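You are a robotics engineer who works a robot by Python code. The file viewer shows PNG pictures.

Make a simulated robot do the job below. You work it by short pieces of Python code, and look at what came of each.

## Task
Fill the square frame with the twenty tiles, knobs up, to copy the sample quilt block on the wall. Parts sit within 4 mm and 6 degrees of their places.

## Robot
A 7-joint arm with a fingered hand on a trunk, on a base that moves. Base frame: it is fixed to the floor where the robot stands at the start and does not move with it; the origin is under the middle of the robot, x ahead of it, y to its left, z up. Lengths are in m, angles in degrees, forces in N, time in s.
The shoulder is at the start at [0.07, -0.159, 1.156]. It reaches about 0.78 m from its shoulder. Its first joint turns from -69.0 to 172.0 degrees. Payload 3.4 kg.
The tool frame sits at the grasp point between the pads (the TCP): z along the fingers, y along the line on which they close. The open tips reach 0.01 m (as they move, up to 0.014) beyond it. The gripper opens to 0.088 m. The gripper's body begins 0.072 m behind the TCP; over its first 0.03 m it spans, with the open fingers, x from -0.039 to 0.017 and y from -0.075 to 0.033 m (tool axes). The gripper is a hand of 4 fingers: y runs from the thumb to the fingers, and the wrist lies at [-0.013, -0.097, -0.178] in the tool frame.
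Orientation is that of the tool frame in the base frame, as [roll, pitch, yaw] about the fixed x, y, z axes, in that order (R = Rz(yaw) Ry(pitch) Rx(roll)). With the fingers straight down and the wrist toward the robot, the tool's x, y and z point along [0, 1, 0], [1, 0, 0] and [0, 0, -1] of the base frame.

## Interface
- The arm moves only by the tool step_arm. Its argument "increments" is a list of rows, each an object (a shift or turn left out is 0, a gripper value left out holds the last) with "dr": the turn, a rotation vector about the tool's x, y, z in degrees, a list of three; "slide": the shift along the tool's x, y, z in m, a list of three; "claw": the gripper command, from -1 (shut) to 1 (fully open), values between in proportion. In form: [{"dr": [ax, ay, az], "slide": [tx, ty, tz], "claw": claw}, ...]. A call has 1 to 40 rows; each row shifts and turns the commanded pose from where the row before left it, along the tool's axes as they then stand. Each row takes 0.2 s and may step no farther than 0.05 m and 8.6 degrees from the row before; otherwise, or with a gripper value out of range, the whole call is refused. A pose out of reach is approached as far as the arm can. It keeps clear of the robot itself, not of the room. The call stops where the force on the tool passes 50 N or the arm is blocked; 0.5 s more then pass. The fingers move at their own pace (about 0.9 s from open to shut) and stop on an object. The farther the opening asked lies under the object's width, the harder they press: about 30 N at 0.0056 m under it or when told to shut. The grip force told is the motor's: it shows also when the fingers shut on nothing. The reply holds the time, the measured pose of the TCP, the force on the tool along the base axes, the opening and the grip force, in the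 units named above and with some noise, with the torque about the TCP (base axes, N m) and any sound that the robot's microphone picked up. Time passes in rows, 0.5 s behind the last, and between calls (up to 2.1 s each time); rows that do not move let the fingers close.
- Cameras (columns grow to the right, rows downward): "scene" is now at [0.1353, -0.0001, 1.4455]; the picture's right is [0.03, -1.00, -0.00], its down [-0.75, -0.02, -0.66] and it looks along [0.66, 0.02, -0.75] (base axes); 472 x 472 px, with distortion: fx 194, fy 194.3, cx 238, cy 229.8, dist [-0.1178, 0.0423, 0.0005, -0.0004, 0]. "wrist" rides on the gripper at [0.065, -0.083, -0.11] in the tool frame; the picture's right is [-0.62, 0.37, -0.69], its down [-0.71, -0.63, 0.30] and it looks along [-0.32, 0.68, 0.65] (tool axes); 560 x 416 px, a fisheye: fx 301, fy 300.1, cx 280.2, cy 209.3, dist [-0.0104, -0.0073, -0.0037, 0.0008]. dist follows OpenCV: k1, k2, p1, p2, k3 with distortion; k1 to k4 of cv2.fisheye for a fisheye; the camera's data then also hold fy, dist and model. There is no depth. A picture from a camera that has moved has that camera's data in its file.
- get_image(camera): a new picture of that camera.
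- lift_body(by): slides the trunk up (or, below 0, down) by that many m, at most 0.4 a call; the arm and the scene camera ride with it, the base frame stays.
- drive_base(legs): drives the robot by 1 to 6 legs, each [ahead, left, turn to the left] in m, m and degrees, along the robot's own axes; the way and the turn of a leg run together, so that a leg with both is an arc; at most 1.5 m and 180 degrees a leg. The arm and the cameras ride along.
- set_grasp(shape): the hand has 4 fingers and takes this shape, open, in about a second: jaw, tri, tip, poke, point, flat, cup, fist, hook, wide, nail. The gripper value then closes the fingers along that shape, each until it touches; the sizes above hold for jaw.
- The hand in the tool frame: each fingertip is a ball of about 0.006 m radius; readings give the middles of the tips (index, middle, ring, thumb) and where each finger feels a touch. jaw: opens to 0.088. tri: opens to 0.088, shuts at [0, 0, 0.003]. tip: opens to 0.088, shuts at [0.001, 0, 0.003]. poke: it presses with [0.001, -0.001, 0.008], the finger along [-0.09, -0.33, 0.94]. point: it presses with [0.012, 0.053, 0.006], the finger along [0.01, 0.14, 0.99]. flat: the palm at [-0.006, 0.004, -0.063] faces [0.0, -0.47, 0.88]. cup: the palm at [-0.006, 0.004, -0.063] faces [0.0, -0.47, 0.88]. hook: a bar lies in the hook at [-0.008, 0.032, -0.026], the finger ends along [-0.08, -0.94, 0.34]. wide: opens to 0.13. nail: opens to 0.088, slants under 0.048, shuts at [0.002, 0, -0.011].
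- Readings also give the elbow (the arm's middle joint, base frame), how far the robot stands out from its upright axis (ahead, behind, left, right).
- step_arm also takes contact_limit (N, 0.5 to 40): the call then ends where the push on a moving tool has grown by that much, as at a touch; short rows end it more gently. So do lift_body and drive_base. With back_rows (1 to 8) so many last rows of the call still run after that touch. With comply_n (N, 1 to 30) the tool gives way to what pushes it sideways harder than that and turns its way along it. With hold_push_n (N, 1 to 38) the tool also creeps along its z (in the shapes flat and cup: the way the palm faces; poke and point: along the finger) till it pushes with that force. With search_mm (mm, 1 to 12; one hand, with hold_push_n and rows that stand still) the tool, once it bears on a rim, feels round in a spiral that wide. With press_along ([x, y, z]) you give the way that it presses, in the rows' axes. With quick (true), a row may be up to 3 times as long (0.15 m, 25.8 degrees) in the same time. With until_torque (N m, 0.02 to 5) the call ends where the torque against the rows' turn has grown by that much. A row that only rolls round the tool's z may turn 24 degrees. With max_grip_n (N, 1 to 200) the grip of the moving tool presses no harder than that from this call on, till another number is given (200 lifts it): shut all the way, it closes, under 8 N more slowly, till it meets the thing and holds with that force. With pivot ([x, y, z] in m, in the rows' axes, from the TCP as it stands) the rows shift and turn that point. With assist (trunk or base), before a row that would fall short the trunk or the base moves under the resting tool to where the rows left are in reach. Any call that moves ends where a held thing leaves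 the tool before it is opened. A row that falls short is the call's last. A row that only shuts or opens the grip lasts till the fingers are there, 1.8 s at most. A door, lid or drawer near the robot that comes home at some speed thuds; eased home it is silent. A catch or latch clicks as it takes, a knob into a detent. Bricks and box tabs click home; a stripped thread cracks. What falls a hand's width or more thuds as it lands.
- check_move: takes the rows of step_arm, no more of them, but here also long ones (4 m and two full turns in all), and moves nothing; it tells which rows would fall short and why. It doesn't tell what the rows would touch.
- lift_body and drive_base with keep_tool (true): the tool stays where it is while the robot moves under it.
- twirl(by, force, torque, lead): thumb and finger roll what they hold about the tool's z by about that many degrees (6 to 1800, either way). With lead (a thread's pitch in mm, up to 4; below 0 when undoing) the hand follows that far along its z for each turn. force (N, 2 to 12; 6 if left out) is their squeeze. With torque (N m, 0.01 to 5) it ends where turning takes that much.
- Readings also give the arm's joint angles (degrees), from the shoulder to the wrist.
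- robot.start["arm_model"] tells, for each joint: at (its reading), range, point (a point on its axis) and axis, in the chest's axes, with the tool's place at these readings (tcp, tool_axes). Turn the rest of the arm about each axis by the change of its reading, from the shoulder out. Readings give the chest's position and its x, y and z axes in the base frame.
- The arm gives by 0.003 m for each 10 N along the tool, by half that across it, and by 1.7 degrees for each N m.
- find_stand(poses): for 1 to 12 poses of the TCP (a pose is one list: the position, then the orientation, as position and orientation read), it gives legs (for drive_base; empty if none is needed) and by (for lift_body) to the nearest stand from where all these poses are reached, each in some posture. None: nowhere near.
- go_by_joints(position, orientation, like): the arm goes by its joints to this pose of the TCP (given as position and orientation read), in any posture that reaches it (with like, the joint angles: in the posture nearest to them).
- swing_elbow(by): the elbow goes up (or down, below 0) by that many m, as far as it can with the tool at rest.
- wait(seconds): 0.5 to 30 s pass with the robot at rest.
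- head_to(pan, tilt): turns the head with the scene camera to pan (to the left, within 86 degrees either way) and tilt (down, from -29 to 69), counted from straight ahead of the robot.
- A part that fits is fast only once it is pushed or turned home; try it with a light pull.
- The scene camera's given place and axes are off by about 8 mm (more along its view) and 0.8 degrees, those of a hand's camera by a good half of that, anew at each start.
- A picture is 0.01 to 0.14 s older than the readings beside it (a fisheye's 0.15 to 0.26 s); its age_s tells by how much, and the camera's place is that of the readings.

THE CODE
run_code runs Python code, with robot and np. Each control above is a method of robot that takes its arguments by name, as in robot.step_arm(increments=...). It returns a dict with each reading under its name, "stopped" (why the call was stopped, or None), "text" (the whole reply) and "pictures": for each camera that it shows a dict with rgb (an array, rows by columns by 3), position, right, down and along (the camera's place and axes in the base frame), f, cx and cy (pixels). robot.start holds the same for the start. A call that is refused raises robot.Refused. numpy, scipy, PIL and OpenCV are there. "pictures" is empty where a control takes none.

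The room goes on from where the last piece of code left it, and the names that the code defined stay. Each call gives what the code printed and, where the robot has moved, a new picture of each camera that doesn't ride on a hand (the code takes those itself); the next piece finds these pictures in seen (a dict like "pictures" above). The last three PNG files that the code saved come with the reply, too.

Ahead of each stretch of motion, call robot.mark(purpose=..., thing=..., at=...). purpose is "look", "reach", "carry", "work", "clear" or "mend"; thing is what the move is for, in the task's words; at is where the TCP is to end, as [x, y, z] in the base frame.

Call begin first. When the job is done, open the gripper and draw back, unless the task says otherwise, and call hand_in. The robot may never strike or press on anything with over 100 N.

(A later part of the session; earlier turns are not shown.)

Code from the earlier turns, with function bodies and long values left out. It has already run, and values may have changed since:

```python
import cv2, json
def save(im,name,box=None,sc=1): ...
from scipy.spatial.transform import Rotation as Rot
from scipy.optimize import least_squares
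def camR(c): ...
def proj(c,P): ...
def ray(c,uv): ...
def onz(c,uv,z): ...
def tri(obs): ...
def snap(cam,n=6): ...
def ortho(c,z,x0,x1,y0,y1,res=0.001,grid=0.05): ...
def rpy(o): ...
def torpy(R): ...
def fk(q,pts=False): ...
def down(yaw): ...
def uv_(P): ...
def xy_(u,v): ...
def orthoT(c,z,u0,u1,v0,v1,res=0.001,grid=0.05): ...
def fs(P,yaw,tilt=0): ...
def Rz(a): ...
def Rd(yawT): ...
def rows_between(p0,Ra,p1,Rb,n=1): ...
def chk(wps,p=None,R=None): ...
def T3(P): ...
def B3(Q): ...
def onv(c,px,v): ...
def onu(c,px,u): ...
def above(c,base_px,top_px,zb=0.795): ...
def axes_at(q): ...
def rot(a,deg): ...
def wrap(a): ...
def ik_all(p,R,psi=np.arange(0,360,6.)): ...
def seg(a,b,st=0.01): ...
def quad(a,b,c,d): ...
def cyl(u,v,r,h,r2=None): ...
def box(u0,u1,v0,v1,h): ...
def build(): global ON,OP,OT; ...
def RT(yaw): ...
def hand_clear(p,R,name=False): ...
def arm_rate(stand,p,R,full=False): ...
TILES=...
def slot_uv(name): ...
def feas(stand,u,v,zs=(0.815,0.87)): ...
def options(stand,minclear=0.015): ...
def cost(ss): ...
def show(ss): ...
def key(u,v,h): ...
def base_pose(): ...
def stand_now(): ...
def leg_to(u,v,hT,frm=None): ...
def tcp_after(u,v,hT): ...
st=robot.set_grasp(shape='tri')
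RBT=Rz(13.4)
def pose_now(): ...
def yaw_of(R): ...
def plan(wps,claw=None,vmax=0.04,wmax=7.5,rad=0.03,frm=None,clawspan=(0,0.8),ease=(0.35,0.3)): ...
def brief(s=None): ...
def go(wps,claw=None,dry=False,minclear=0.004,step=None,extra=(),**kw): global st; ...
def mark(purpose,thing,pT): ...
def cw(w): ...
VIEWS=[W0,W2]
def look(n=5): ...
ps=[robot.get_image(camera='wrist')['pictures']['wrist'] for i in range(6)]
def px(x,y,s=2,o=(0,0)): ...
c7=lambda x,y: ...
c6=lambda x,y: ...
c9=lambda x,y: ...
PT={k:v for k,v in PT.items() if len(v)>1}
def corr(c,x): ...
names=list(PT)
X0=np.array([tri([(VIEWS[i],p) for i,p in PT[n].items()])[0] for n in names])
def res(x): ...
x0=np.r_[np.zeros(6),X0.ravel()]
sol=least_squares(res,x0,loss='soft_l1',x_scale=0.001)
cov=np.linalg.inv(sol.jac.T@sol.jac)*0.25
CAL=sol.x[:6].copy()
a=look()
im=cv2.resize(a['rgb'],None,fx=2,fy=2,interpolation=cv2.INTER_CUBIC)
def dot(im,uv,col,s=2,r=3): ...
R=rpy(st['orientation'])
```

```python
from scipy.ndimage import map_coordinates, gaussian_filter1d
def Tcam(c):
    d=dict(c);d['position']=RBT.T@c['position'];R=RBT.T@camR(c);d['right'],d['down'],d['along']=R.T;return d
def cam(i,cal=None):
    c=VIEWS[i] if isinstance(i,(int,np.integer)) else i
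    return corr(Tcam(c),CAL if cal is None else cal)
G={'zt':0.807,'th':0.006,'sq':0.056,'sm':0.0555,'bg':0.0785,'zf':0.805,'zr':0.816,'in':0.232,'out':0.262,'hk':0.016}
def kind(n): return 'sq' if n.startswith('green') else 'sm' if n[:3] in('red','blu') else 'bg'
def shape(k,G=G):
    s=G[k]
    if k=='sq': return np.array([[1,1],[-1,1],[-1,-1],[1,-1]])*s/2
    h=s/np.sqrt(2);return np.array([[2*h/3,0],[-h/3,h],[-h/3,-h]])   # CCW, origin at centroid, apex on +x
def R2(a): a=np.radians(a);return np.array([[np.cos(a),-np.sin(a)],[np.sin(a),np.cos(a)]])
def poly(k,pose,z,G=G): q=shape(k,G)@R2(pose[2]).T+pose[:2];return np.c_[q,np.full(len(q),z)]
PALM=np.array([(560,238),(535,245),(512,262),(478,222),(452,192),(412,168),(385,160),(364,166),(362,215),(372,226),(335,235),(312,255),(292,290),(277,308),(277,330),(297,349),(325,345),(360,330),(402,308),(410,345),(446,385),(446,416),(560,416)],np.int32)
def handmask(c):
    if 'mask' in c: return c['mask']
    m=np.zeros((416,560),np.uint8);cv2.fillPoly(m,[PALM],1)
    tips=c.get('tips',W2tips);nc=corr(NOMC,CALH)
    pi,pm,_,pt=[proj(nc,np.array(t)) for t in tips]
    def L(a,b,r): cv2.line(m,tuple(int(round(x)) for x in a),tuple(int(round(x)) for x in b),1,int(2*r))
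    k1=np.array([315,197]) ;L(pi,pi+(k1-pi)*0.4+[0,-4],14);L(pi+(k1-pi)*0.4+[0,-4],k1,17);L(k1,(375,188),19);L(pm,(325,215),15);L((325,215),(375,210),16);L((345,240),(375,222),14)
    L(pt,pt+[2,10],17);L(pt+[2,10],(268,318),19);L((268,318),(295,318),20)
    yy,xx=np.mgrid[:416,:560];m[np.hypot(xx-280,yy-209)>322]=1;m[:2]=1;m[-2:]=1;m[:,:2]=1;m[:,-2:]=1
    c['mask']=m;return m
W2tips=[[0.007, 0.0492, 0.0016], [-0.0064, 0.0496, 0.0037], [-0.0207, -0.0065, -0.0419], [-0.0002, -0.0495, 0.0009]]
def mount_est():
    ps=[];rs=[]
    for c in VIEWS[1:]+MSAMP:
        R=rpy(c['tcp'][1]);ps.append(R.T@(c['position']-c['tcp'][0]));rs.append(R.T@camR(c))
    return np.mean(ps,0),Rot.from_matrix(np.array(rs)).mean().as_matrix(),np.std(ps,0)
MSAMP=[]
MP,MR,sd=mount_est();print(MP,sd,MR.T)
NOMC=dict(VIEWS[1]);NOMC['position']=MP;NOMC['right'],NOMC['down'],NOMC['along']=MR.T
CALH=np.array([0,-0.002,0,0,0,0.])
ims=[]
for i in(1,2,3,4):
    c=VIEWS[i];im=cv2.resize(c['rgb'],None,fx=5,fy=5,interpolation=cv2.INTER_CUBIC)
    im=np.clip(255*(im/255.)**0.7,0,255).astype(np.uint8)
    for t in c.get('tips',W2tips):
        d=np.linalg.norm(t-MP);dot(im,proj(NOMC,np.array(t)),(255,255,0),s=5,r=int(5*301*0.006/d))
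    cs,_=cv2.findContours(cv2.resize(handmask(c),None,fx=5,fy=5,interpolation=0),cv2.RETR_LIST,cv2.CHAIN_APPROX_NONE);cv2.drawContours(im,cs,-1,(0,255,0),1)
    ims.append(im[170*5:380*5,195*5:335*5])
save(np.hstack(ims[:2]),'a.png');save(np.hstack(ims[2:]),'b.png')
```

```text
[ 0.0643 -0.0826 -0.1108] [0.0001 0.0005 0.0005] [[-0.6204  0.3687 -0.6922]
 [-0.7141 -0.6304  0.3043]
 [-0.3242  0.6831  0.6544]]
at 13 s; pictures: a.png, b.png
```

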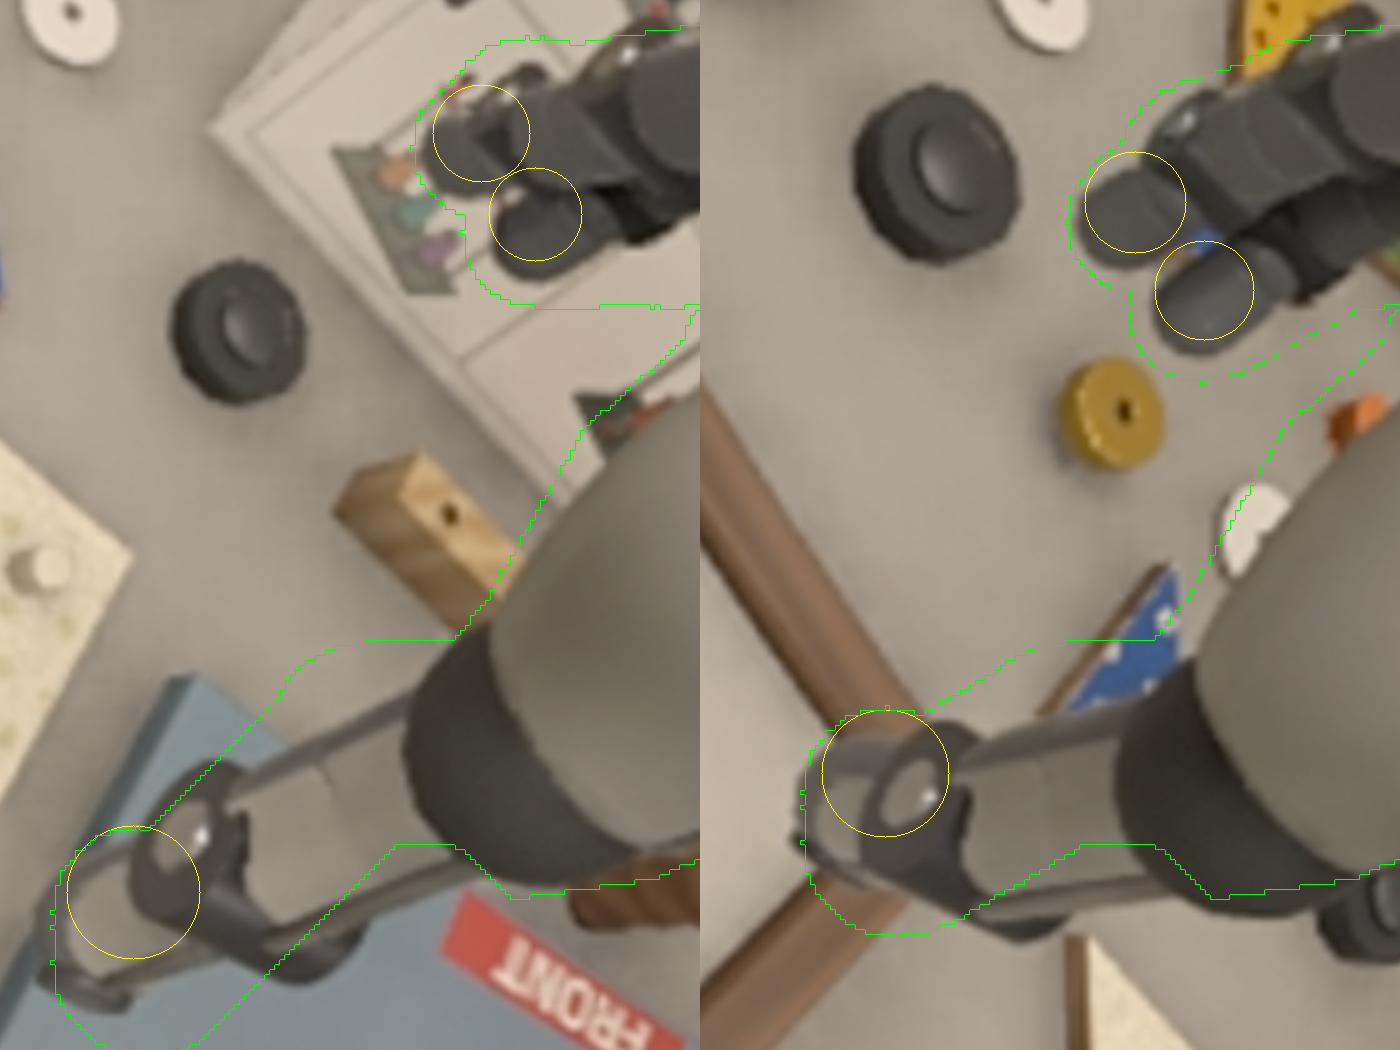

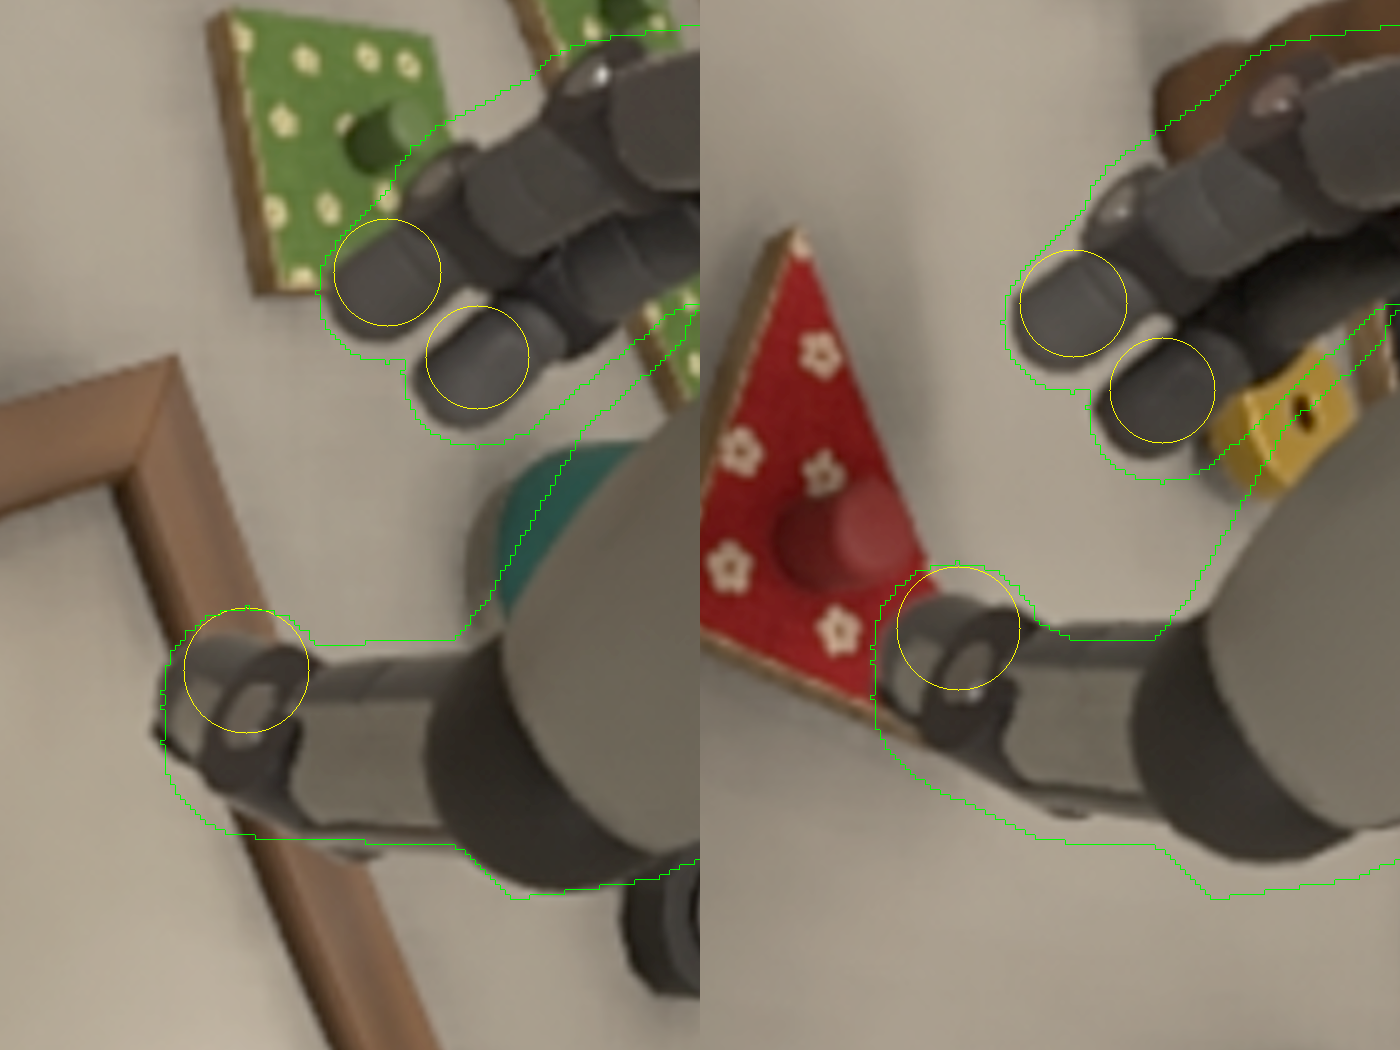

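```python
CAL=np.array([0.0012,-0.002,0,0,0,0.]);CALH=CAL.copy()
for c in VIEWS: c.pop('mask',None)
def samp(img,uv): return np.stack([map_coordinates(img[...,k],[uv[...,1],uv[...,0]],order=1,mode='nearest') for k in range(3)],-1)
def fimg(c):
    if 'f32' not in c: c['f32']=c['rgb'].astype(np.float32)
    return c['f32']
def vis(v,uv):
    m=handmask(v);x=np.round(uv[...,0]).astype(int);y=np.round(uv[...,1]).astype(int)
    ok=(x>=0)&(x<560)&(y>=0)&(y<416);o=np.zeros(ok.shape,bool);o[ok]=m[y[ok],x[ok]]==0;return o
def member(col,name):
    r,g,b=col[...,0]+1,col[...,1]+1,col[...,2]+1;s=r+g+b
    if name.startswith('red'): return (r/s>0.56)*1.
    if name.startswith('green'): return (g/s>0.42)&(g>r)*1
    if name.startswith('blue'): return (b/s>0.38)&(b>r+8)
    if name.startswith('yellow'): return (b/s<0.16)&(r/s<0.62)&(s>190)
    if name.startswith('black'): return s<105
    return None
def coarse(name,vi,pose,z=None,rng=0.022,dphi=16,res=0.0007):
    z=G['zt'] if z is None else z;v=VIEWS[vi];c=cam(vi);k=kind(name);Hh=0.068+rng;a=np.arange(-Hh,Hh,res)
    U,V=np.meshgrid(pose[0]+a,pose[1]+a,indexing='ij');uv=proj(c,np.stack([U,V,np.full_like(U,z)],-1));col=samp(fimg(v),uv);ok=vis(v,uv)
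    if not ok.any(): return np.array(pose),0
    m=member(col,name)
    if m is None:
        s=col.sum(-1);bg=np.median(s[ok]);m=(s>bg*1.1)&(col[...,2]/s<0.295)
    m=cv2.morphologyEx(np.asarray(m,np.uint8),cv2.MORPH_CLOSE,np.ones((9,9),np.uint8)).astype(np.float32)
    F=np.where(ok,m*2-1,0).astype(np.float32);n=int(0.066/res);best=(-1e9,)
    for d in np.arange(-dphi,dphi+.1,2):
        q=shape(k)@R2(pose[2]+d).T/res+n;T=np.zeros((2*n+1,2*n+1),np.uint8);cv2.fillPoly(T,[np.round(q[:,::-1]*16).astype(np.int32)],1,shift=4)
        Tt=(T*1.7-0.7*cv2.dilate(T,np.ones((9,9),np.uint8))).astype(np.float32)
        S=cv2.matchTemplate(F,Tt,cv2.TM_CCORR)/np.abs(Tt).sum();i,j=np.unravel_index(S.argmax(),S.shape)
        if S[i,j]>best[0]: best=(S[i,j],pose[0]+a[i+n],pose[1]+a[j+n],pose[2]+d)
    return np.array(best[1:]),best[0]
def edge_meas(v,c,A,B,nrm,R,cin=None,seglen=0.012,m0=0.004,m1=0.004,minc=18,mode='first',occ=None):
    """returns list of (t, image point, image normal, contrast)"""
    img=fimg(v);L=np.linalg.norm(B-A);ns=max(1,int(round((L-m0-m1)/seglen)));ds=np.arange(-R,R+.01,0.25);out=[]
    tt=np.linspace(m0/L,1-m1/L,ns*15+1);tt=((tt[1:]+tt[:-1])/2).reshape(ns,15);P=A+tt[...,None]*(B-A)
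    uv=proj(c,P);tg=proj(c,P+(B-A)*1e-3)-uv;tg/=np.linalg.norm(tg,axis=-1)[...,None];nn=np.stack([tg[...,1],-tg[...,0]],-1)
    nn*=np.sign(((proj(c,P+nrm*1e-4)-uv)*nn).sum(-1))[...,None]
    S=uv[:,:,None]+nn[:,:,None]*ds[:,None];ok=vis(v,S).all(-1)&((P-c['position'])@c['along']>0.02)
    if occ is not None: ok&=~occ(P)
    col=samp(img,S)
    for s in range(ns):
        if ok[s].sum()<9: continue
        pr=gaussian_filter1d(np.median(col[s][ok[s]],0),1.5,axis=0,mode='nearest')
        if mode=='first':
            g=np.gradient(np.linalg.norm(pr-cin,axis=1))*4
        else: g=np.linalg.norm(np.gradient(pr,axis=0),axis=1)*4
        pk=[i for i in range(1,len(g)-1) if g[i]>=g[i-1] and g[i]>g[i+1] and g[i]>max(minc*0.4,(0.45 if mode=='first' else 0.999)*g[1:-1].max())]
        if not pk: continue
        i=pk[0];d=ds[i]+0.25*0.5*(g[i-1]-g[i+1])/(g[i-1]-2*g[i]+g[i+1]);t=tt[s][ok[s]].mean();j=np.argmin(np.abs(tt[s]-t))
        out.append((tt[s,j],uv[s,j]+nn[s,j]*d,nn[s,j],g[i]))
    return out
def tile_edges(name,vi,pose,z,R=4,P3=None):
    v=VIEWS[vi];c=cam(vi);P=poly(kind(name),pose,z) if P3 is None else P3;ctr=P.mean(0);n=len(P);out=[]
    I=np.array([ctr+(P[i]+t*(P[(i+1)%n]-P[i])-ctr)*f for i in range(n) for t in np.linspace(0,1,12) for f in(0.6,0.7,0.8)]);uv=proj(c,I);ok=vis(v,uv)
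    if ok.sum()<20: return []
    cin=np.median(samp(fimg(v),uv[ok]),0)
    for i in range(n):
        A,B=P[i],P[(i+1)%n];e=(B-A)/np.linalg.norm(B-A);nr=np.array([e[1],-e[0],0])
        mm=[0.004 if n==4 or j==0 else 0.008 for j in(i,(i+1)%n)]
        out+=[(i,)+o for o in edge_meas(v,c,A,B,nr,R,cin,m0=mm[0],m1=mm[1])]
    return out
def eres(c,P,E):
    i=np.array([e[0] for e in E]);t=np.array([e[1] for e in E])[:,None];X=P[i]*(1-t)+P[(i+1)%len(P)]*t
    return ((proj(c,X)-np.array([e[2] for e in E]))*np.array([e[3] for e in E])).sum(1)
def fit_tile(name,vi,pose,z=None,Rs=(5,3,2.5),free=()):
    z=G['zt'] if z is None else z;pose=np.array(pose,float);c=cam(vi);k=kind(name);g=dict(G)
    for R in Rs:
        E=tile_edges(name,vi,pose,z,R,poly(k,pose,z,g))
        if len(E)<5 or len({e[0] for e in E})<2: return None
        def f(x):
            if 's' in free: g[k]=x[3]
            return np.r_[eres(c,poly(k,x[:3],z,g),E),(x[:2]-pose[:2])*10,(x[3:]-G[k])*50]
        s=least_squares(f,np.r_[pose,[g[k]] if 's' in free else []],loss='cauchy',f_scale=0.4,x_scale=[.001,.001,1]+[.001]*len(free));pose=s.x[:3];f(s.x)
    r=s.fun[:len(E)]
    return {'pose':pose,'E':E,'mad':np.median(np.abs(r)),'n':len(E),'inl':int((np.abs(r)<0.7).sum()),'sides':len({e[0] for e,q in zip(E,r) if abs(q)<0.7}),'size':g[k]}
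POSE={k:np.array([t[0]-0.015,t[1],t[2]],float) for k,t in TILES.items()};POSE['green3'][2]=10
OB={}
for vi in range(5):
    for k in POSE:
        P=np.r_[POSE[k][:2],0.807];c=cam(vi)
        if np.linalg.norm(P-c['position'])>0.55 or not vis(VIEWS[vi],proj(c,P)[None])[0]: continue
        p,sc=coarse(k,vi,POSE[k])
        if sc<0.55: continue
        f=fit_tile(k,vi,p,free=('s',))
        if f: print(vi,k,'%.2f'%sc,f['pose'],f['n'],f['inl'],f['sides'],'%.2f'%f['mad'],'%.4f'%f['size']);OB[vi,k]=f
```

```text
0 blue3 0.74 [   0.5207   -0.378  -142.0106] 11 9 3 0.18 0.0509
1 cream2 0.94 [  0.6884  -0.3784 -41.83  ] 20 20 3 0.04 0.0798
1 blue1 0.74 [ 0.8806 -0.224  44.677 ] 11 7 3 0.20 0.0536
1 blue2 0.75 [  0.7605  -0.2985 138.1298] 11 9 3 0.16 0.0530
1 blue3 0.66 [   0.5144   -0.3796 -146.6616] 9 9 3 0.05 0.0533
1 green1 0.69 [  0.7752   0.0117 -10.6167] 16 12 4 0.09 0.0571
1 green4 0.66 [ 0.9706 -0.2644 32.155 ] 16 11 4 0.18 0.0583
2 black2 0.66 [   0.7748    0.0957 -133.7157] 18 18 3 0.05 0.0757
2 yellow1 0.76 [  0.9802  -0.1717 -50.9666] 15 13 3 0.17 0.0751
2 cream2 0.63 [  0.6878  -0.3816 -41.9116] 13 13 3 0.07 0.0809
2 red1 0.72 [   0.6207    0.0839 -161.4797] 10 10 3 0.05 0.0536
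2 red2 0.64 [   0.9874    0.0096 -129.0603] 6 4 3 0.04 0.0303
2 green1 0.77 [  0.7786   0.0135 -10.583 ] 16 14 4 0.14 0.0541
2 green2 0.70 [0.8833 0.0352 2.2921] 16 12 4 0.12 0.0541
3 black2 0.73 [   0.773     0.0966 -133.4349] 18 18 3 0.06 0.0760
3 cream1 0.75 [ 0.9298  0.1617 39.4015] 20 19 3 0.04 0.0806
3 red1 0.83 [   0.6189    0.0841 -161.1423] 11 11 3 0.07 0.0537
3 blue1 0.73 [ 0.8837 -0.2236 46.3653] 9 7 3 0.09 0.0467
3 green1 0.56 [  0.7768   0.0142 -11.5946] 9 7 3 0.03 0.0542
4 black1 0.86 [  0.5439   0.1365 -21.0823] 18 18 3 0.07 0.0778
4 red1 0.67 [   0.6205    0.0826 -161.2877] 9 9 3 0.07 0.0543
4 blue4 0.56 [ 0.7269  0.4083 41.0358] 9 7 3 0.10 0.0488
4 green3 0.70 [ 0.8917 -0.0554 15.0743] 11 8 3 0.28 0.0580
at 13 s; pictures: none, as the robot has not moved
```

```python
FR=np.array([0.573,-0.146,0.]);G.update({'in':0.234,'out':0.264,'sq':0.054,'sm':0.054,'bg':0.0765,'cr':0.003})
SQ=np.array([[1,1],[-1,1],[-1,-1],[1,-1]])/2.
def fpoly(which,F,g):
    s,z={'floor':(g['in'],g['zf']),'itop':(g['in'],g['zr']),'otop':(g['out'],g['zr'])}[which]
    return np.c_[SQ*s@R2(F[2]).T+F[:2],np.full(4,z)]
PLACED={}
def frame_edges(vi,F,R=4,floor=True,occ=None):
    v=VIEWS[vi];c=cam(vi);out={'floor':[],'itop':[],'otop':[]}
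    for w in out:
        P=fpoly(w,F,G)
        for i in range(4):
            A,B=P[i],P[(i+1)%4];e=(B-A)/np.linalg.norm(B-A);nr=np.array([e[1],-e[0],0]);side=(c['position']-A)@nr
            if w=='floor' and(side>0 or not floor): continue
            if w=='itop' and side<0: continue
            if w=='otop' and side>0: continue
            def oc(X):
                o=np.linalg.norm(X-c['position'],axis=-1)>0.4
                return o if occ is None else o|occ(X)
            out[w]+=[(i,)+o for o in edge_meas(v,c,A,B,nr,R,None,seglen=0.015,mode='max',occ=oc)]
    return out
def draw_model(vi,tiles={},F=None,box=None,sc=2,gamma=0.8,Es=()):
    v=VIEWS[vi];c=cam(vi);im=cv2.resize(v['rgb'],None,fx=sc,fy=sc,interpolation=cv2.INTER_CUBIC);im=np.clip(255*(im/255.)**gamma,0,255).astype(np.uint8)
    def pl(P,col):
        X=np.vstack([P[i]+np.linspace(0,1,20)[:,None]*(P[(i+1)%len(P)]-P[i]) for i in range(len(P))]);uv=(proj(c,X)+.5)*sc-.5
        if np.abs(uv).max()<20000: cv2.polylines(im,[np.round(uv*8).astype(np.int32)],True,col,1,cv2.LINE_AA,3)
    for k,P in tiles.items(): pl(P,(0,255,255) if not k.startswith('*') else (255,0,255))
    if F is not None:
        for w in('floor','itop','otop'): pl(fpoly(w,F,G),(255,255,0))
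    for e in Es: dot(im,e[2],(255,0,255),s=sc,r=2)
    return im if box is None else im[box[1]*sc:box[3]*sc,box[0]*sc:box[2]*sc]
TIPOBS=[(1,0,(470,145)),(1,1,(530,232)),(2,0,(428,218)),(2,1,(500,305)),(3,0,(380,288)),(3,1,(465,377)),(4,0,(364,318)),(4,1,(447,405))]
TIPOBS=[(np.array(VIEWS[i].get('tips',W2tips)[j]),np.array(px(x,y,5,(195,170)))) for i,j,(x,y) in TIPOBS]
TZ={}   # per-observation tile keys: (name, epoch) ; z level key
def global_ba(OBt,OBf,keys=('zt','sq','sm','bg','cr','zf','zr','in','out'),viewsig=0.0003,verbose=True):
    global CAL,FR
    tn=sorted({k[1] for k in OBt});vs=sorted({k[0] for k in OBt}|set(OBf))
    P0={n:np.median([f['pose'] for k,f in OBt.items() if k[1]==n],0) for n in tn};nk=len(keys)
    x0=np.r_[CAL,FR,[G[k] for k in keys],np.concatenate([P0[n] for n in tn]),np.zeros(3*len(vs))];o1=9+nk;o2=o1+3*len(tn)
    def f(x,parts=False):
        g=dict(G);g.update(zip(keys,x[9:o1]));cs={};r=[]
        for j,i in enumerate(vs):
            cs[i]=cam(i,x[:6]);cs[i]['position']=cs[i]['position']+x[o2+3*j:o2+3*j+3]
        for (i,n),ob in OBt.items():
            g2=g
            if n.startswith('cream'): g2=dict(g);g2['bg']=g['bg']+g['cr']
            j=tn.index(n);z=g['zf']+g['th'] if '@' in n else g['zt'];r.append(eres(cs[i],poly(kind(n),x[o1+3*j:o1+3*j+3],z,g2),ob['E']))
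        for i,ob in OBf.items():
            for w,E in ob.items():
                if E: r.append(eres(cs[i],fpoly(w,x[6:9],g),E))
        nc=corr(NOMC,x[:6]);r.append(np.concatenate([proj(nc,t)-p for t,p in TIPOBS])*0.3)
        pri=np.r_[x[:3]/0.004,x[3:6]/0.008,x[o2:]/viewsig,(x[9:o1]-x0[9:o1])/0.01]*0.3
        r=np.concatenate(r);r=np.sign(r)*0.5*np.sqrt(np.log1p((r/0.5)**2))
        return np.r_[r,pri]
    xs=np.r_[[.001]*6,.001,.001,.5,[.001]*nk,[.001,.001,1]*len(tn),[.0005]*(3*len(vs))]
    s=least_squares(f,x0,x_scale=xs,max_nfev=25);x=s.x
    sd=np.sqrt(np.diag(np.linalg.pinv((s.jac*xs).T@(s.jac*xs))))*xs*0.3
    CAL=x[:6].copy();FR=x[6:9].copy();G.update(zip(keys,map(float,x[9:o1])));out={n:x[o1+3*j:o1+3*j+3] for j,n in enumerate(tn)}
    if verbose:
        print('rms',np.sqrt(np.mean(s.fun**2)),len(s.fun),'CAL',CAL[:3]*1000,np.degrees(CAL[3:]),'sd',sd[:3]*1000,np.degrees(sd[3:6]));print('FR',FR,{k:(round(G[k],4),round(float(sd[9+j]),4)) for j,k in enumerate(keys)})
        print('view offs',dict(zip(vs,(x[o2:].reshape(-1,3)*1000).round(1).tolist())))
    return out
OB={k:f for k,f in OB.items() if k[0]>0 and f['inl']>=7 and k[1]!='red2'}
for R in(7,4,3):
    OF={i:frame_edges(i,FR,R) for i in range(1,5)}
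    out=global_ba(OB,OF);POSE.update(out)
    for (i,n) in list(OB):
        f=fit_tile(n,i,POSE[n],Rs=(3,))
        if f: OB[i,n]=f
for i,nm in zip((1,2,3),'abc'): save(draw_model(i,{k:poly(kind(k),POSE[k],G['zt']) for k in out},FR,(0,0,400,416),3,Es=sum(OF[i].values(),[])),nm+'.png')
```

```text
rms 0.29447918039161386 472 CAL [ 1.036  -0.4807 -6.159 ] [ 0.5406 -0.0562 -0.3138] sd [0.3066 0.3298 1.932 ] [0.0874 0.0661 0.0679]
FR [ 0.5685 -0.1458  0.1453] {'zt': (0.8158, 0.002), 'sq': (0.0532, 0.0003), 'sm': (0.0524, 0.0003), 'bg': (0.075, 0.0004), 'cr': (0.0037, 0.0004), 'zf': (0.8208, 0.002), 'zr': (0.8287, 0.002), 'in': (0.2271, 0.0007), 'out': (0.2585, 0.0008)}
view offs {1: [-0.0, -0.1, 0.5], 2: [-0.2, 0.7, -0.4], 3: [0.5, -0.5, 0.2], 4: [-0.2, -0.0, -0.3]}
rms 0.287188147517087 473 CAL [ 1.1773 -0.8092 -7.8481] [ 0.4665 -0.0988 -0.361 ] sd [0.3151 0.3295 1.9466] [0.085  0.0685 0.0684]
FR [ 0.567  -0.1456  0.1538] {'zt': (0.8177, 0.002), 'sq': (0.0527, 0.0003), 'sm': (0.0521, 0.0003), 'bg': (0.0746, 0.0004), 'cr': (0.0039, 0.0004), 'zf': (0.8226, 0.002), 'zr': (0.8305, 0.002), 'in': (0.2266, 0.0007), 'out': (0.2579, 0.0008)}
view offs {1: [0.0, -0.2, 0.4], 2: [-0.3, 0.7, -0.3], 3: [0.5, -0.5, 0.2], 4: [-0.2, -0.1, -0.3]}
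rms 0.2809547491510782 467 CAL [ 1.0558 -0.6735 -8.2089] [ 0.5154 -0.0597 -0.3726] sd [0.3156 0.3311 1.9534] [0.0854 0.0683 0.0686]
FR [ 0.5669 -0.1456  0.1873] {'zt': (0.818, 0.002), 'sq': (0.0528, 0.0003), 'sm': (0.0521, 0.0003), 'bg': (0.0746, 0.0004), 'cr': (0.0039, 0.0004), 'zf': (0.8229, 0.002), 'zr': (0.8308, 0.002), 'in': (0.2265, 0.0007), 'out': (0.2578, 0.0008)}
view offs {1: [-0.0, -0.2, 0.4], 2: [-0.3, 0.7, -0.3], 3: [0.5, -0.5, 0.2], 4: [-0.2, -0.1, -0.2]}
at 13 s; pictures: a.png, b.png, c.png
```

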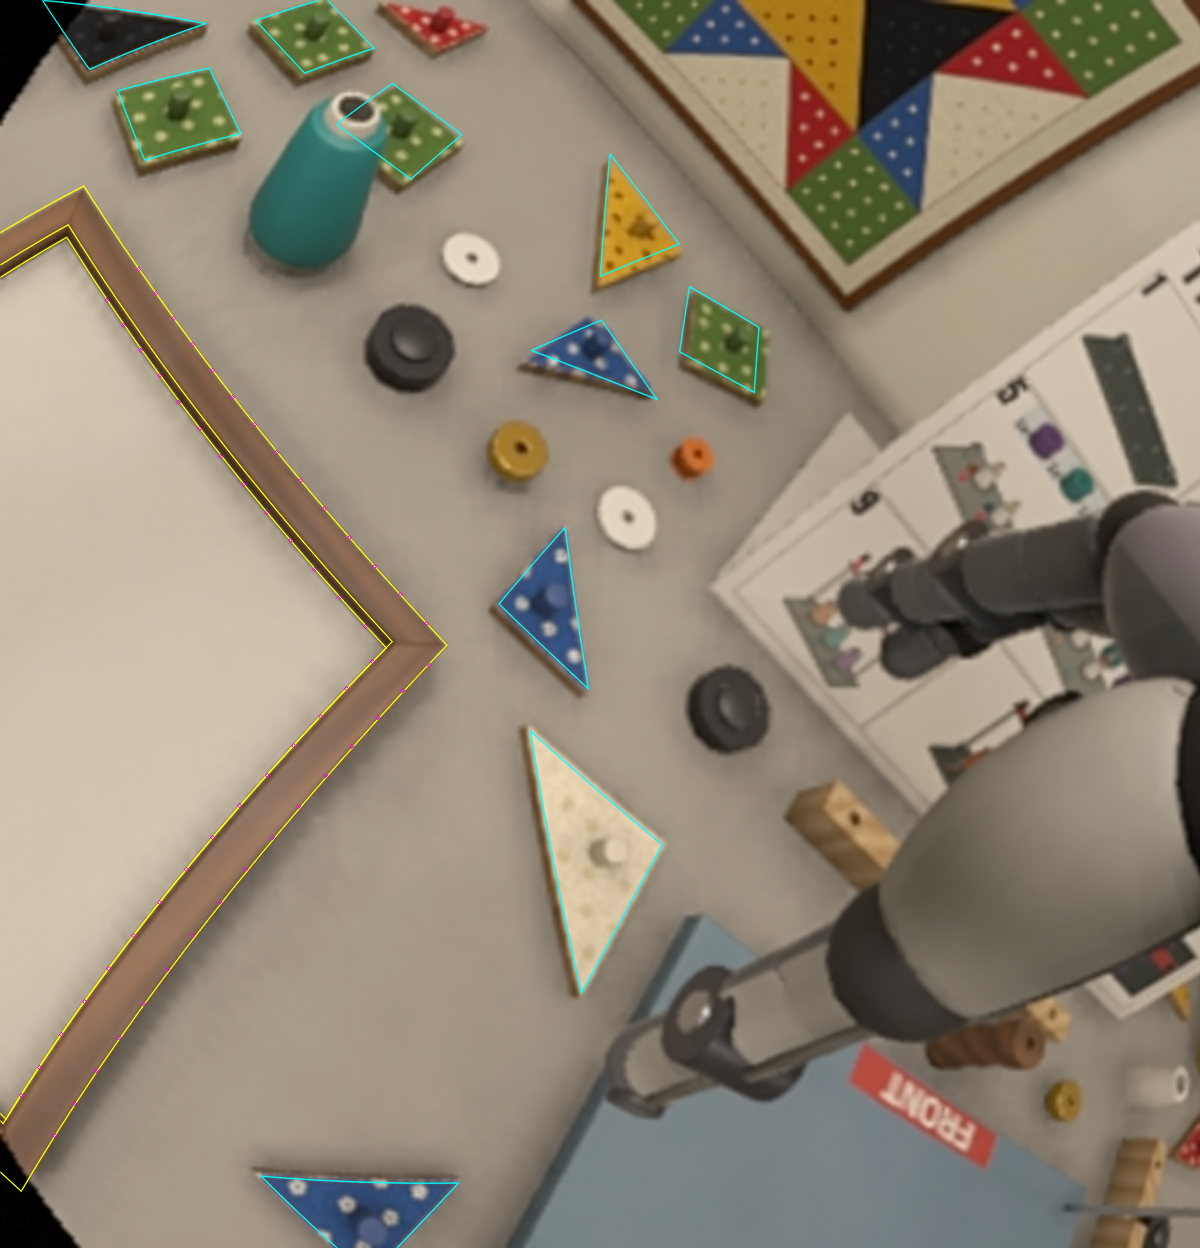

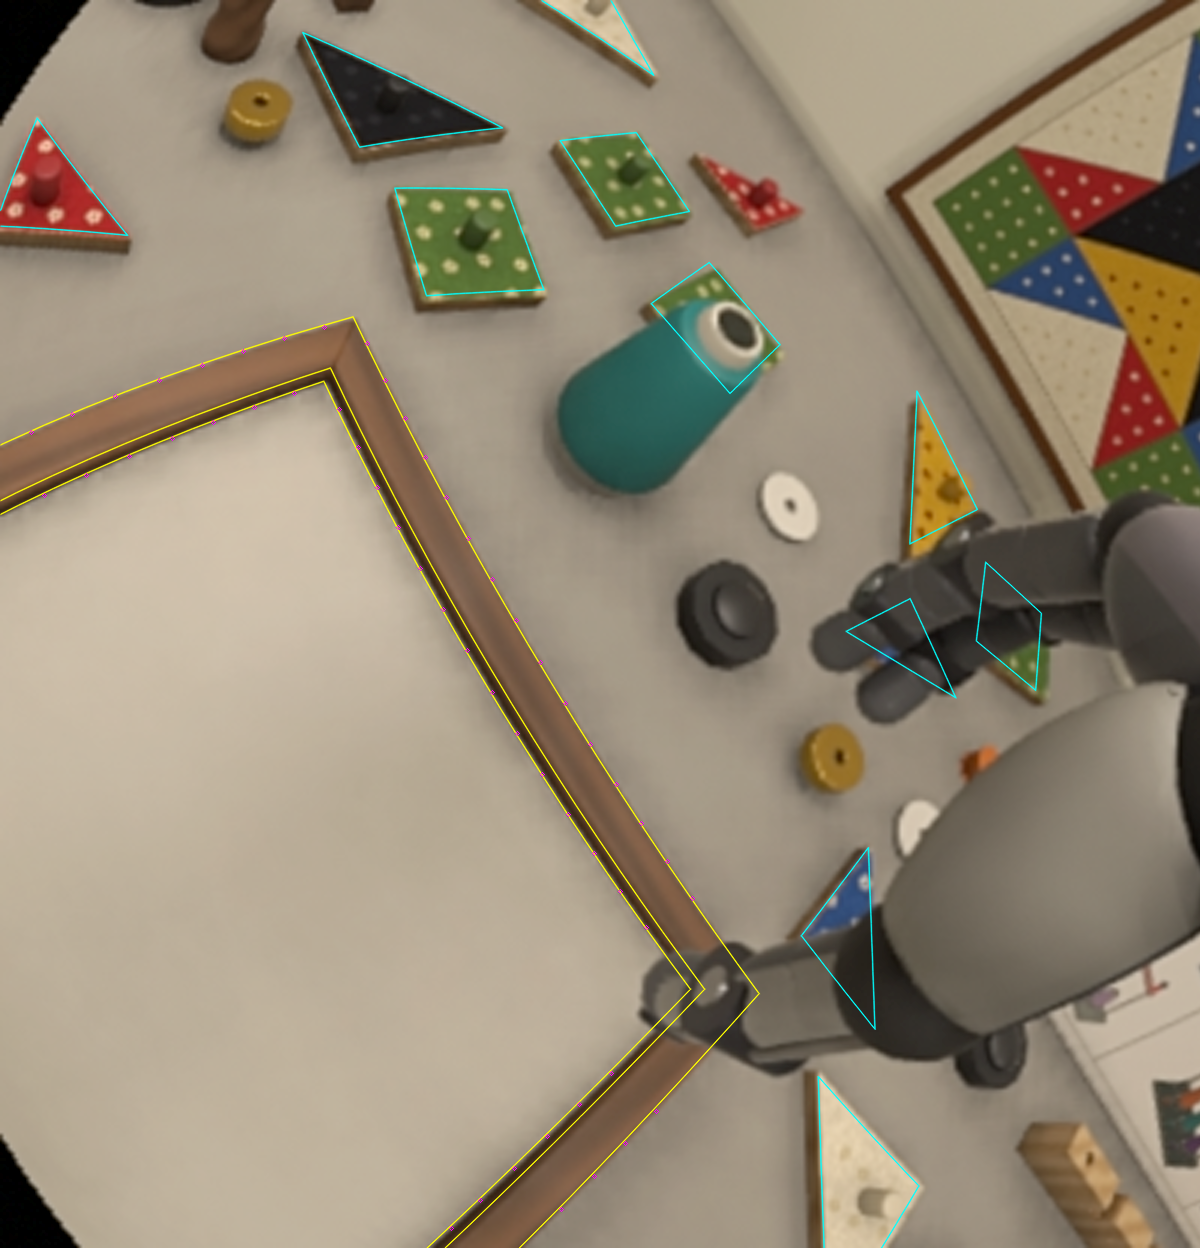

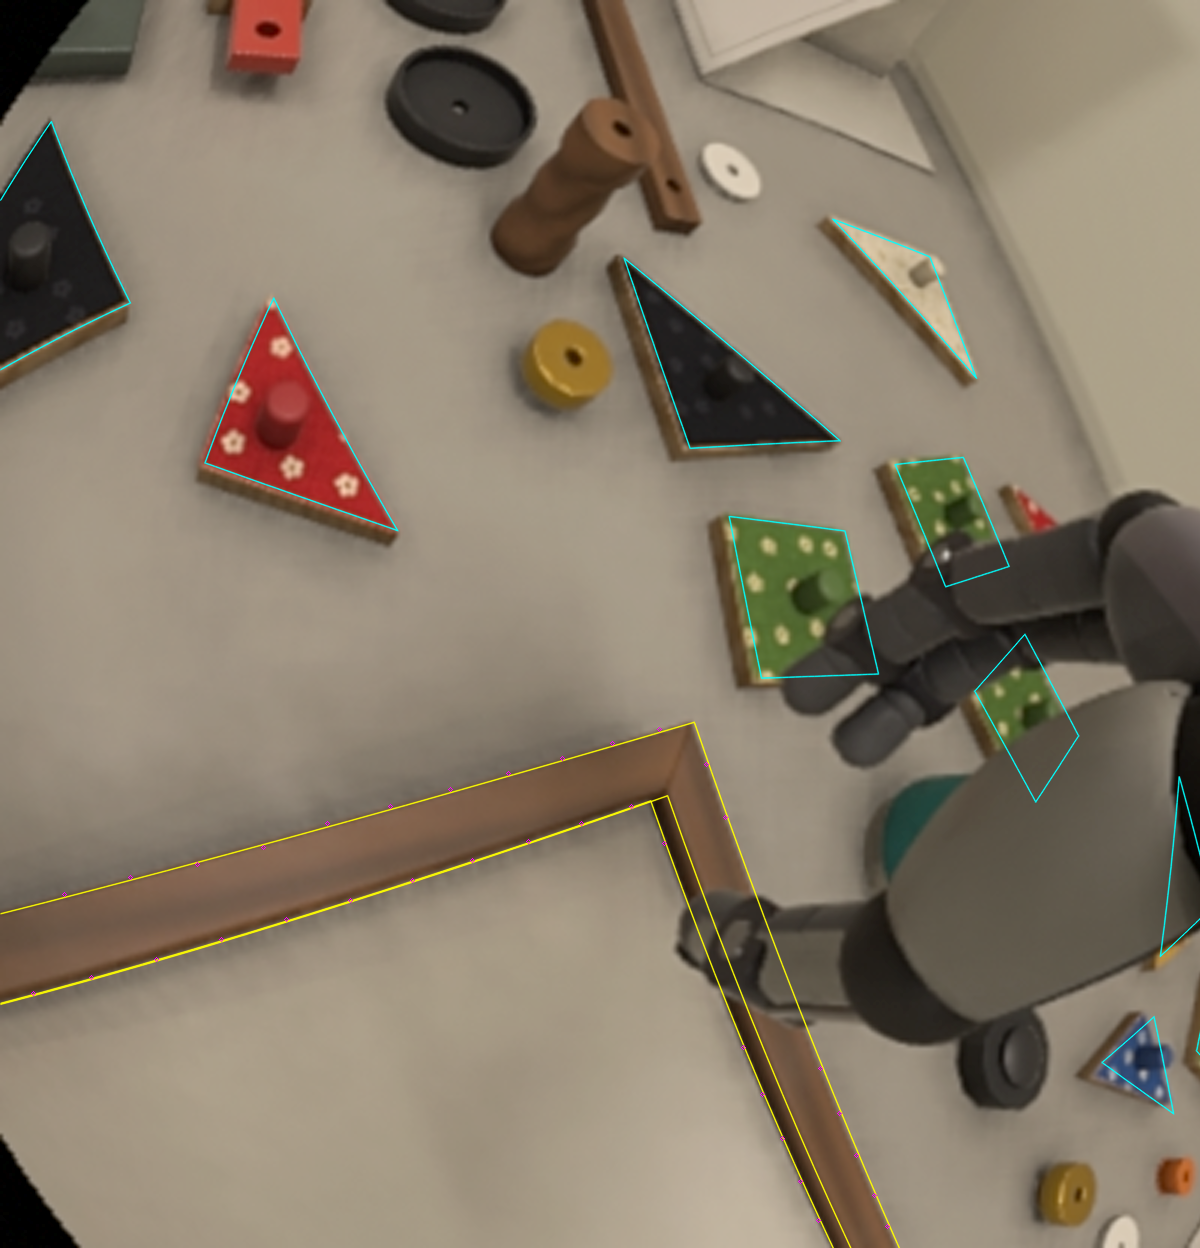

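```python
def orthoW(vi,z,u0,u1,v0,v1,res=0.0002,gamma=0.8):
    us=np.arange(u1,u0,-res);vs=np.arange(v1,v0,-res);U,V=np.meshgrid(us,vs,indexing='ij')
    uv=proj(cam(vi),np.stack([U,V,np.full_like(U,z)],-1)).astype(np.float32)
    im=cv2.remap(VIEWS[vi]['rgb'],uv[...,0],uv[...,1],cv2.INTER_CUBIC)
    return np.clip(255*(im/255.)**gamma,0,255).astype(np.uint8)
def profile(vi,P,i,rng=0.012,t0=0.2,t1=0.8):
    A,B=P[i],P[(i+1)%len(P)];e=(B-A)/np.linalg.norm(B-A);nr=np.array([e[1],-e[0],0]);d=np.arange(-0.004,rng,0.0001);c=cam(vi)
    X=A+np.linspace(t0,t1,80)[:,None,None]*(B-A)+d[:,None]*nr;uv=proj(c,X);ok=vis(VIEWS[vi],uv).all(1)
    M=(A+B)/2;k=((c['position']-M)@nr)/(c['position'][2]-M[2])
    return d,np.median(samp(fimg(VIEWS[vi]),uv[ok]),0),k,np.linalg.norm(uv[40,10]-uv[40,0])
try:
    import matplotlib;matplotlib.use('Agg');import matplotlib.pyplot as plt
    fig,ax=plt.subplots(3,3,figsize=(16,11))
    for r_,(vi,n) in enumerate([(4,'black1'),(3,'red1'),(1,'cream2')]):
        P=poly(kind(n),OB[vi,n]['pose'],G['zt'])
        for i in range(3):
            d,pr,k,s_=profile(vi,P,i,0.008)
            for j,cc in enumerate('rgb'): ax[r_,i].plot(d*1000,pr[:,j],cc)
            ax[r_,i].set_title('%s slope %.2f px/mm %.2f'%(n,k,s_));ax[r_,i].grid()
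    fig.tight_layout();fig.savefig('a.png')
except Exception as e: print(e)
save(VIEWS[4]['rgb'],'b.png',(20,90,170,270),7)
```

```text
No module named 'matplotlib'
at 13 s; pictures: b.png
```

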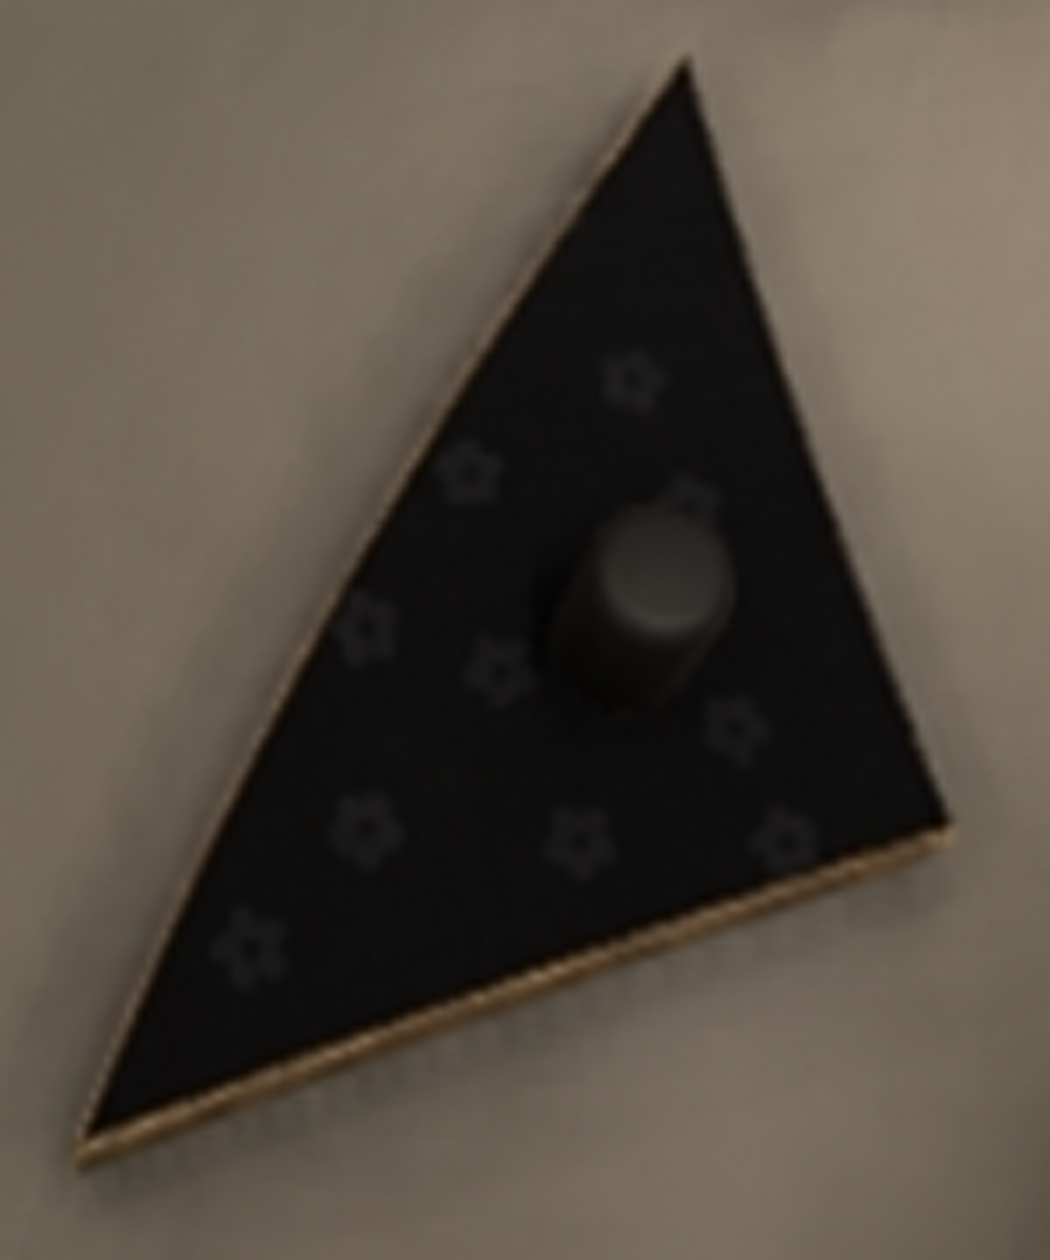

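```python
def plot(d,pr,title,W=520,H=300):
    im=np.full((H,W,3),255,np.uint8);x=((d-d[0])/(d[-1]-d[0])*(W-1))
    for m in np.arange(np.ceil(d[0]*1000),d[-1]*1000):
        xx=int((m/1000-d[0])/(d[-1]-d[0])*(W-1));cv2.line(im,(xx,0),(xx,H),(0,0,0) if m==0 else (210,210,210),1)
    for j,cc in enumerate([(255,0,0),(0,160,0),(0,0,255)]): cv2.polylines(im,[np.c_[x,H-1-pr[:,j]*1.25].astype(np.int32)],False,cc,1,cv2.LINE_AA)
    cv2.putText(im,title,(5,15),0,0.5,(0,0,0),1);return im
for k in [(3,'blue1'),(4,'green3'),(1,'green4'),(1,'blue1'),(2,'yellow1'),(4,'blue4'),(2,'green2')]: OB.pop(k,None)
for R in(3,3):
    OF={i:frame_edges(i,FR,R) for i in range(1,5)}
    out=global_ba(OB,OF);POSE.update(out)
    for (i,n) in list(OB):
        f=fit_tile(n,i,POSE[n],Rs=(3,))
        if f: OB[i,n]=f
for (i,n),f in OB.items(): print(i,n,f['pose'],f['n'],f['inl'],'%.2f'%f['mad'])
for i,ob in OF.items():
    for w,E in ob.items():
        if E: print(i,w,[e[0] for e in E][::5],eres(cam(i),fpoly(w,FR,G),E).round(1))
rows=[]
for vi,n in [(4,'black1'),(3,'red1'),(3,'black2'),(1,'cream2')]:
    P=poly(kind(n),OB[vi,n]['pose'],G['zt']);row=[]
    for i in range(3):
        d,pr,k,s_=profile(vi,P,i,0.009);row.append(plot(d,pr,'%s slope %.2f px/mm %.2f'%(n,k,s_)))
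    rows.append(np.hstack(row))
save(np.vstack(rows),'a.png')
```

```text
rms 0.22383968265923038 376 CAL [ 1.212  -0.9035 -7.5811] [ 0.4345 -0.1071 -0.3449] sd [0.3402 0.3535 2.0024] [0.0955 0.0793 0.0708]
FR [ 0.5672 -0.1456  0.1261] {'zt': (0.8173, 0.0021), 'sq': (0.0528, 0.0003), 'sm': (0.0523, 0.0003), 'bg': (0.0748, 0.0004), 'cr': (0.0037, 0.0004), 'zf': (0.8224, 0.0021), 'zr': (0.8303, 0.002), 'in': (0.2266, 0.0007), 'out': (0.2579, 0.0009)}
view offs {1: [-0.0, -0.2, 0.4], 2: [-0.3, 0.7, -0.4], 3: [0.5, -0.5, 0.2], 4: [-0.2, -0.0, -0.2]}
rms 0.22278711446675276 376 CAL [ 1.2281 -0.909  -7.4934] [ 0.4312 -0.1124 -0.3415] sd [0.3395 0.3525 2.0002] [0.0952 0.079  0.0707]
FR [ 0.5672 -0.1456  0.1222] {'zt': (0.8172, 0.0021), 'sq': (0.0529, 0.0003), 'sm': (0.0523, 0.0003), 'bg': (0.0748, 0.0004), 'cr': (0.0037, 0.0004), 'zf': (0.8223, 0.0021), 'zr': (0.8302, 0.002), 'in': (0.2266, 0.0007), 'out': (0.2579, 0.0008)}
view offs {1: [-0.0, -0.2, 0.4], 2: [-0.3, 0.7, -0.4], 3: [0.5, -0.5, 0.2], 4: [-0.2, -0.0, -0.3]}
1 cream2 [  0.6796  -0.3748 -41.3933] 17 12 0.13
1 blue2 [  0.752   -0.2943 138.6384] 11 9 0.19
1 blue3 [   0.5108   -0.3763 -146.0639] 9 9 0.09
1 green1 [  0.7656   0.0127 -10.1536] 16 13 0.18
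2 black2 [   0.7625    0.0931 -133.0772] 17 17 0.13
2 cream2 [  0.6828  -0.3725 -41.3087] 11 9 0.09
2 red1 [   0.6116    0.0796 -160.8737] 9 9 0.04
2 green1 [ 0.7668  0.0125 -9.8143] 16 14 0.16
3 black2 [   0.7609    0.094  -132.9547] 17 17 0.12
3 cream1 [ 0.9115  0.1603 39.9543] 17 12 0.16
3 red1 [   0.6107    0.0802 -160.5989] 11 10 0.04
3 green1 [  0.7651   0.0137 -10.9883] 9 8 0.05
4 black1 [  0.5372   0.1312 -20.5383] 17 17 0.12
4 red1 [   0.6118    0.0799 -160.6764] 8 8 0.11
1 floor [3, 3, 3] [0.2 0.2 0.1 0.2 0.2 0.2 0.3 0.2 0.3 0.3 0.3 0.2 0.3]
1 itop [2, 2, 2] [-0.1 -0.1 -0.  -0.1 -0.1 -0.1 -0.1 -0.1 -0.  -0.  -0.1 -0.  -0.1  0.   0.3]
1 otop [2, 2, 2, 2, 3, 3] [ 0.3  0.3  0.3  0.3  0.4  0.6  0.8  0.7  0.8  0.7  0.6  0.5  0.5  0.4  0.5 -0.5 -0.1 -0.  -0.   0.1  0.   0.1  0.1  0.1  0.2  0.2  0.2  0.2  0.2  0.2]
2 floor [0, 0, 2, 3, 3, 3] [ 0.6  0.5  0.6  0.6  0.6  0.6  0.6 -0.8 -0.8 -0.9 -0.9 -0.8 -1.  -0.2 -0.2 -0.3 -0.2 -0.3 -0.3 -0.5 -0.5 -0.5 -0.6 -0.6 -0.6 -0.6 -0.7]
2 otop [0, 0, 2, 3, 3, 3] [ 0.7  0.5  0.6  0.6  0.4  0.4  0.4  0.4 -0.9 -1.1 -1.1 -1.1 -0.3 -0.3 -0.4 -0.4 -0.4 -0.5 -0.5 -0.5 -0.6 -0.6 -0.5 -0.5 -0.6 -0.6 -0.5]
3 floor [3, 3] [0.5 0.5 0.5 0.6 0.5 0.4]
3 itop [0, 0, 0] [-0.7 -0.8 -0.7 -0.8 -0.7 -0.7 -0.8 -0.8 -0.8 -0.8 -0.8]
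3 otop [0, 0, 0, 3] [-0.9 -1.  -0.9 -1.1 -1.2 -1.  -1.3  0.7  0.7 -1.1 -1.1  0.8  0.7  0.8  0.8  0.8  0.8  0.8]
4 otop [3] [0.]
at 13 s; pictures: a.png
```

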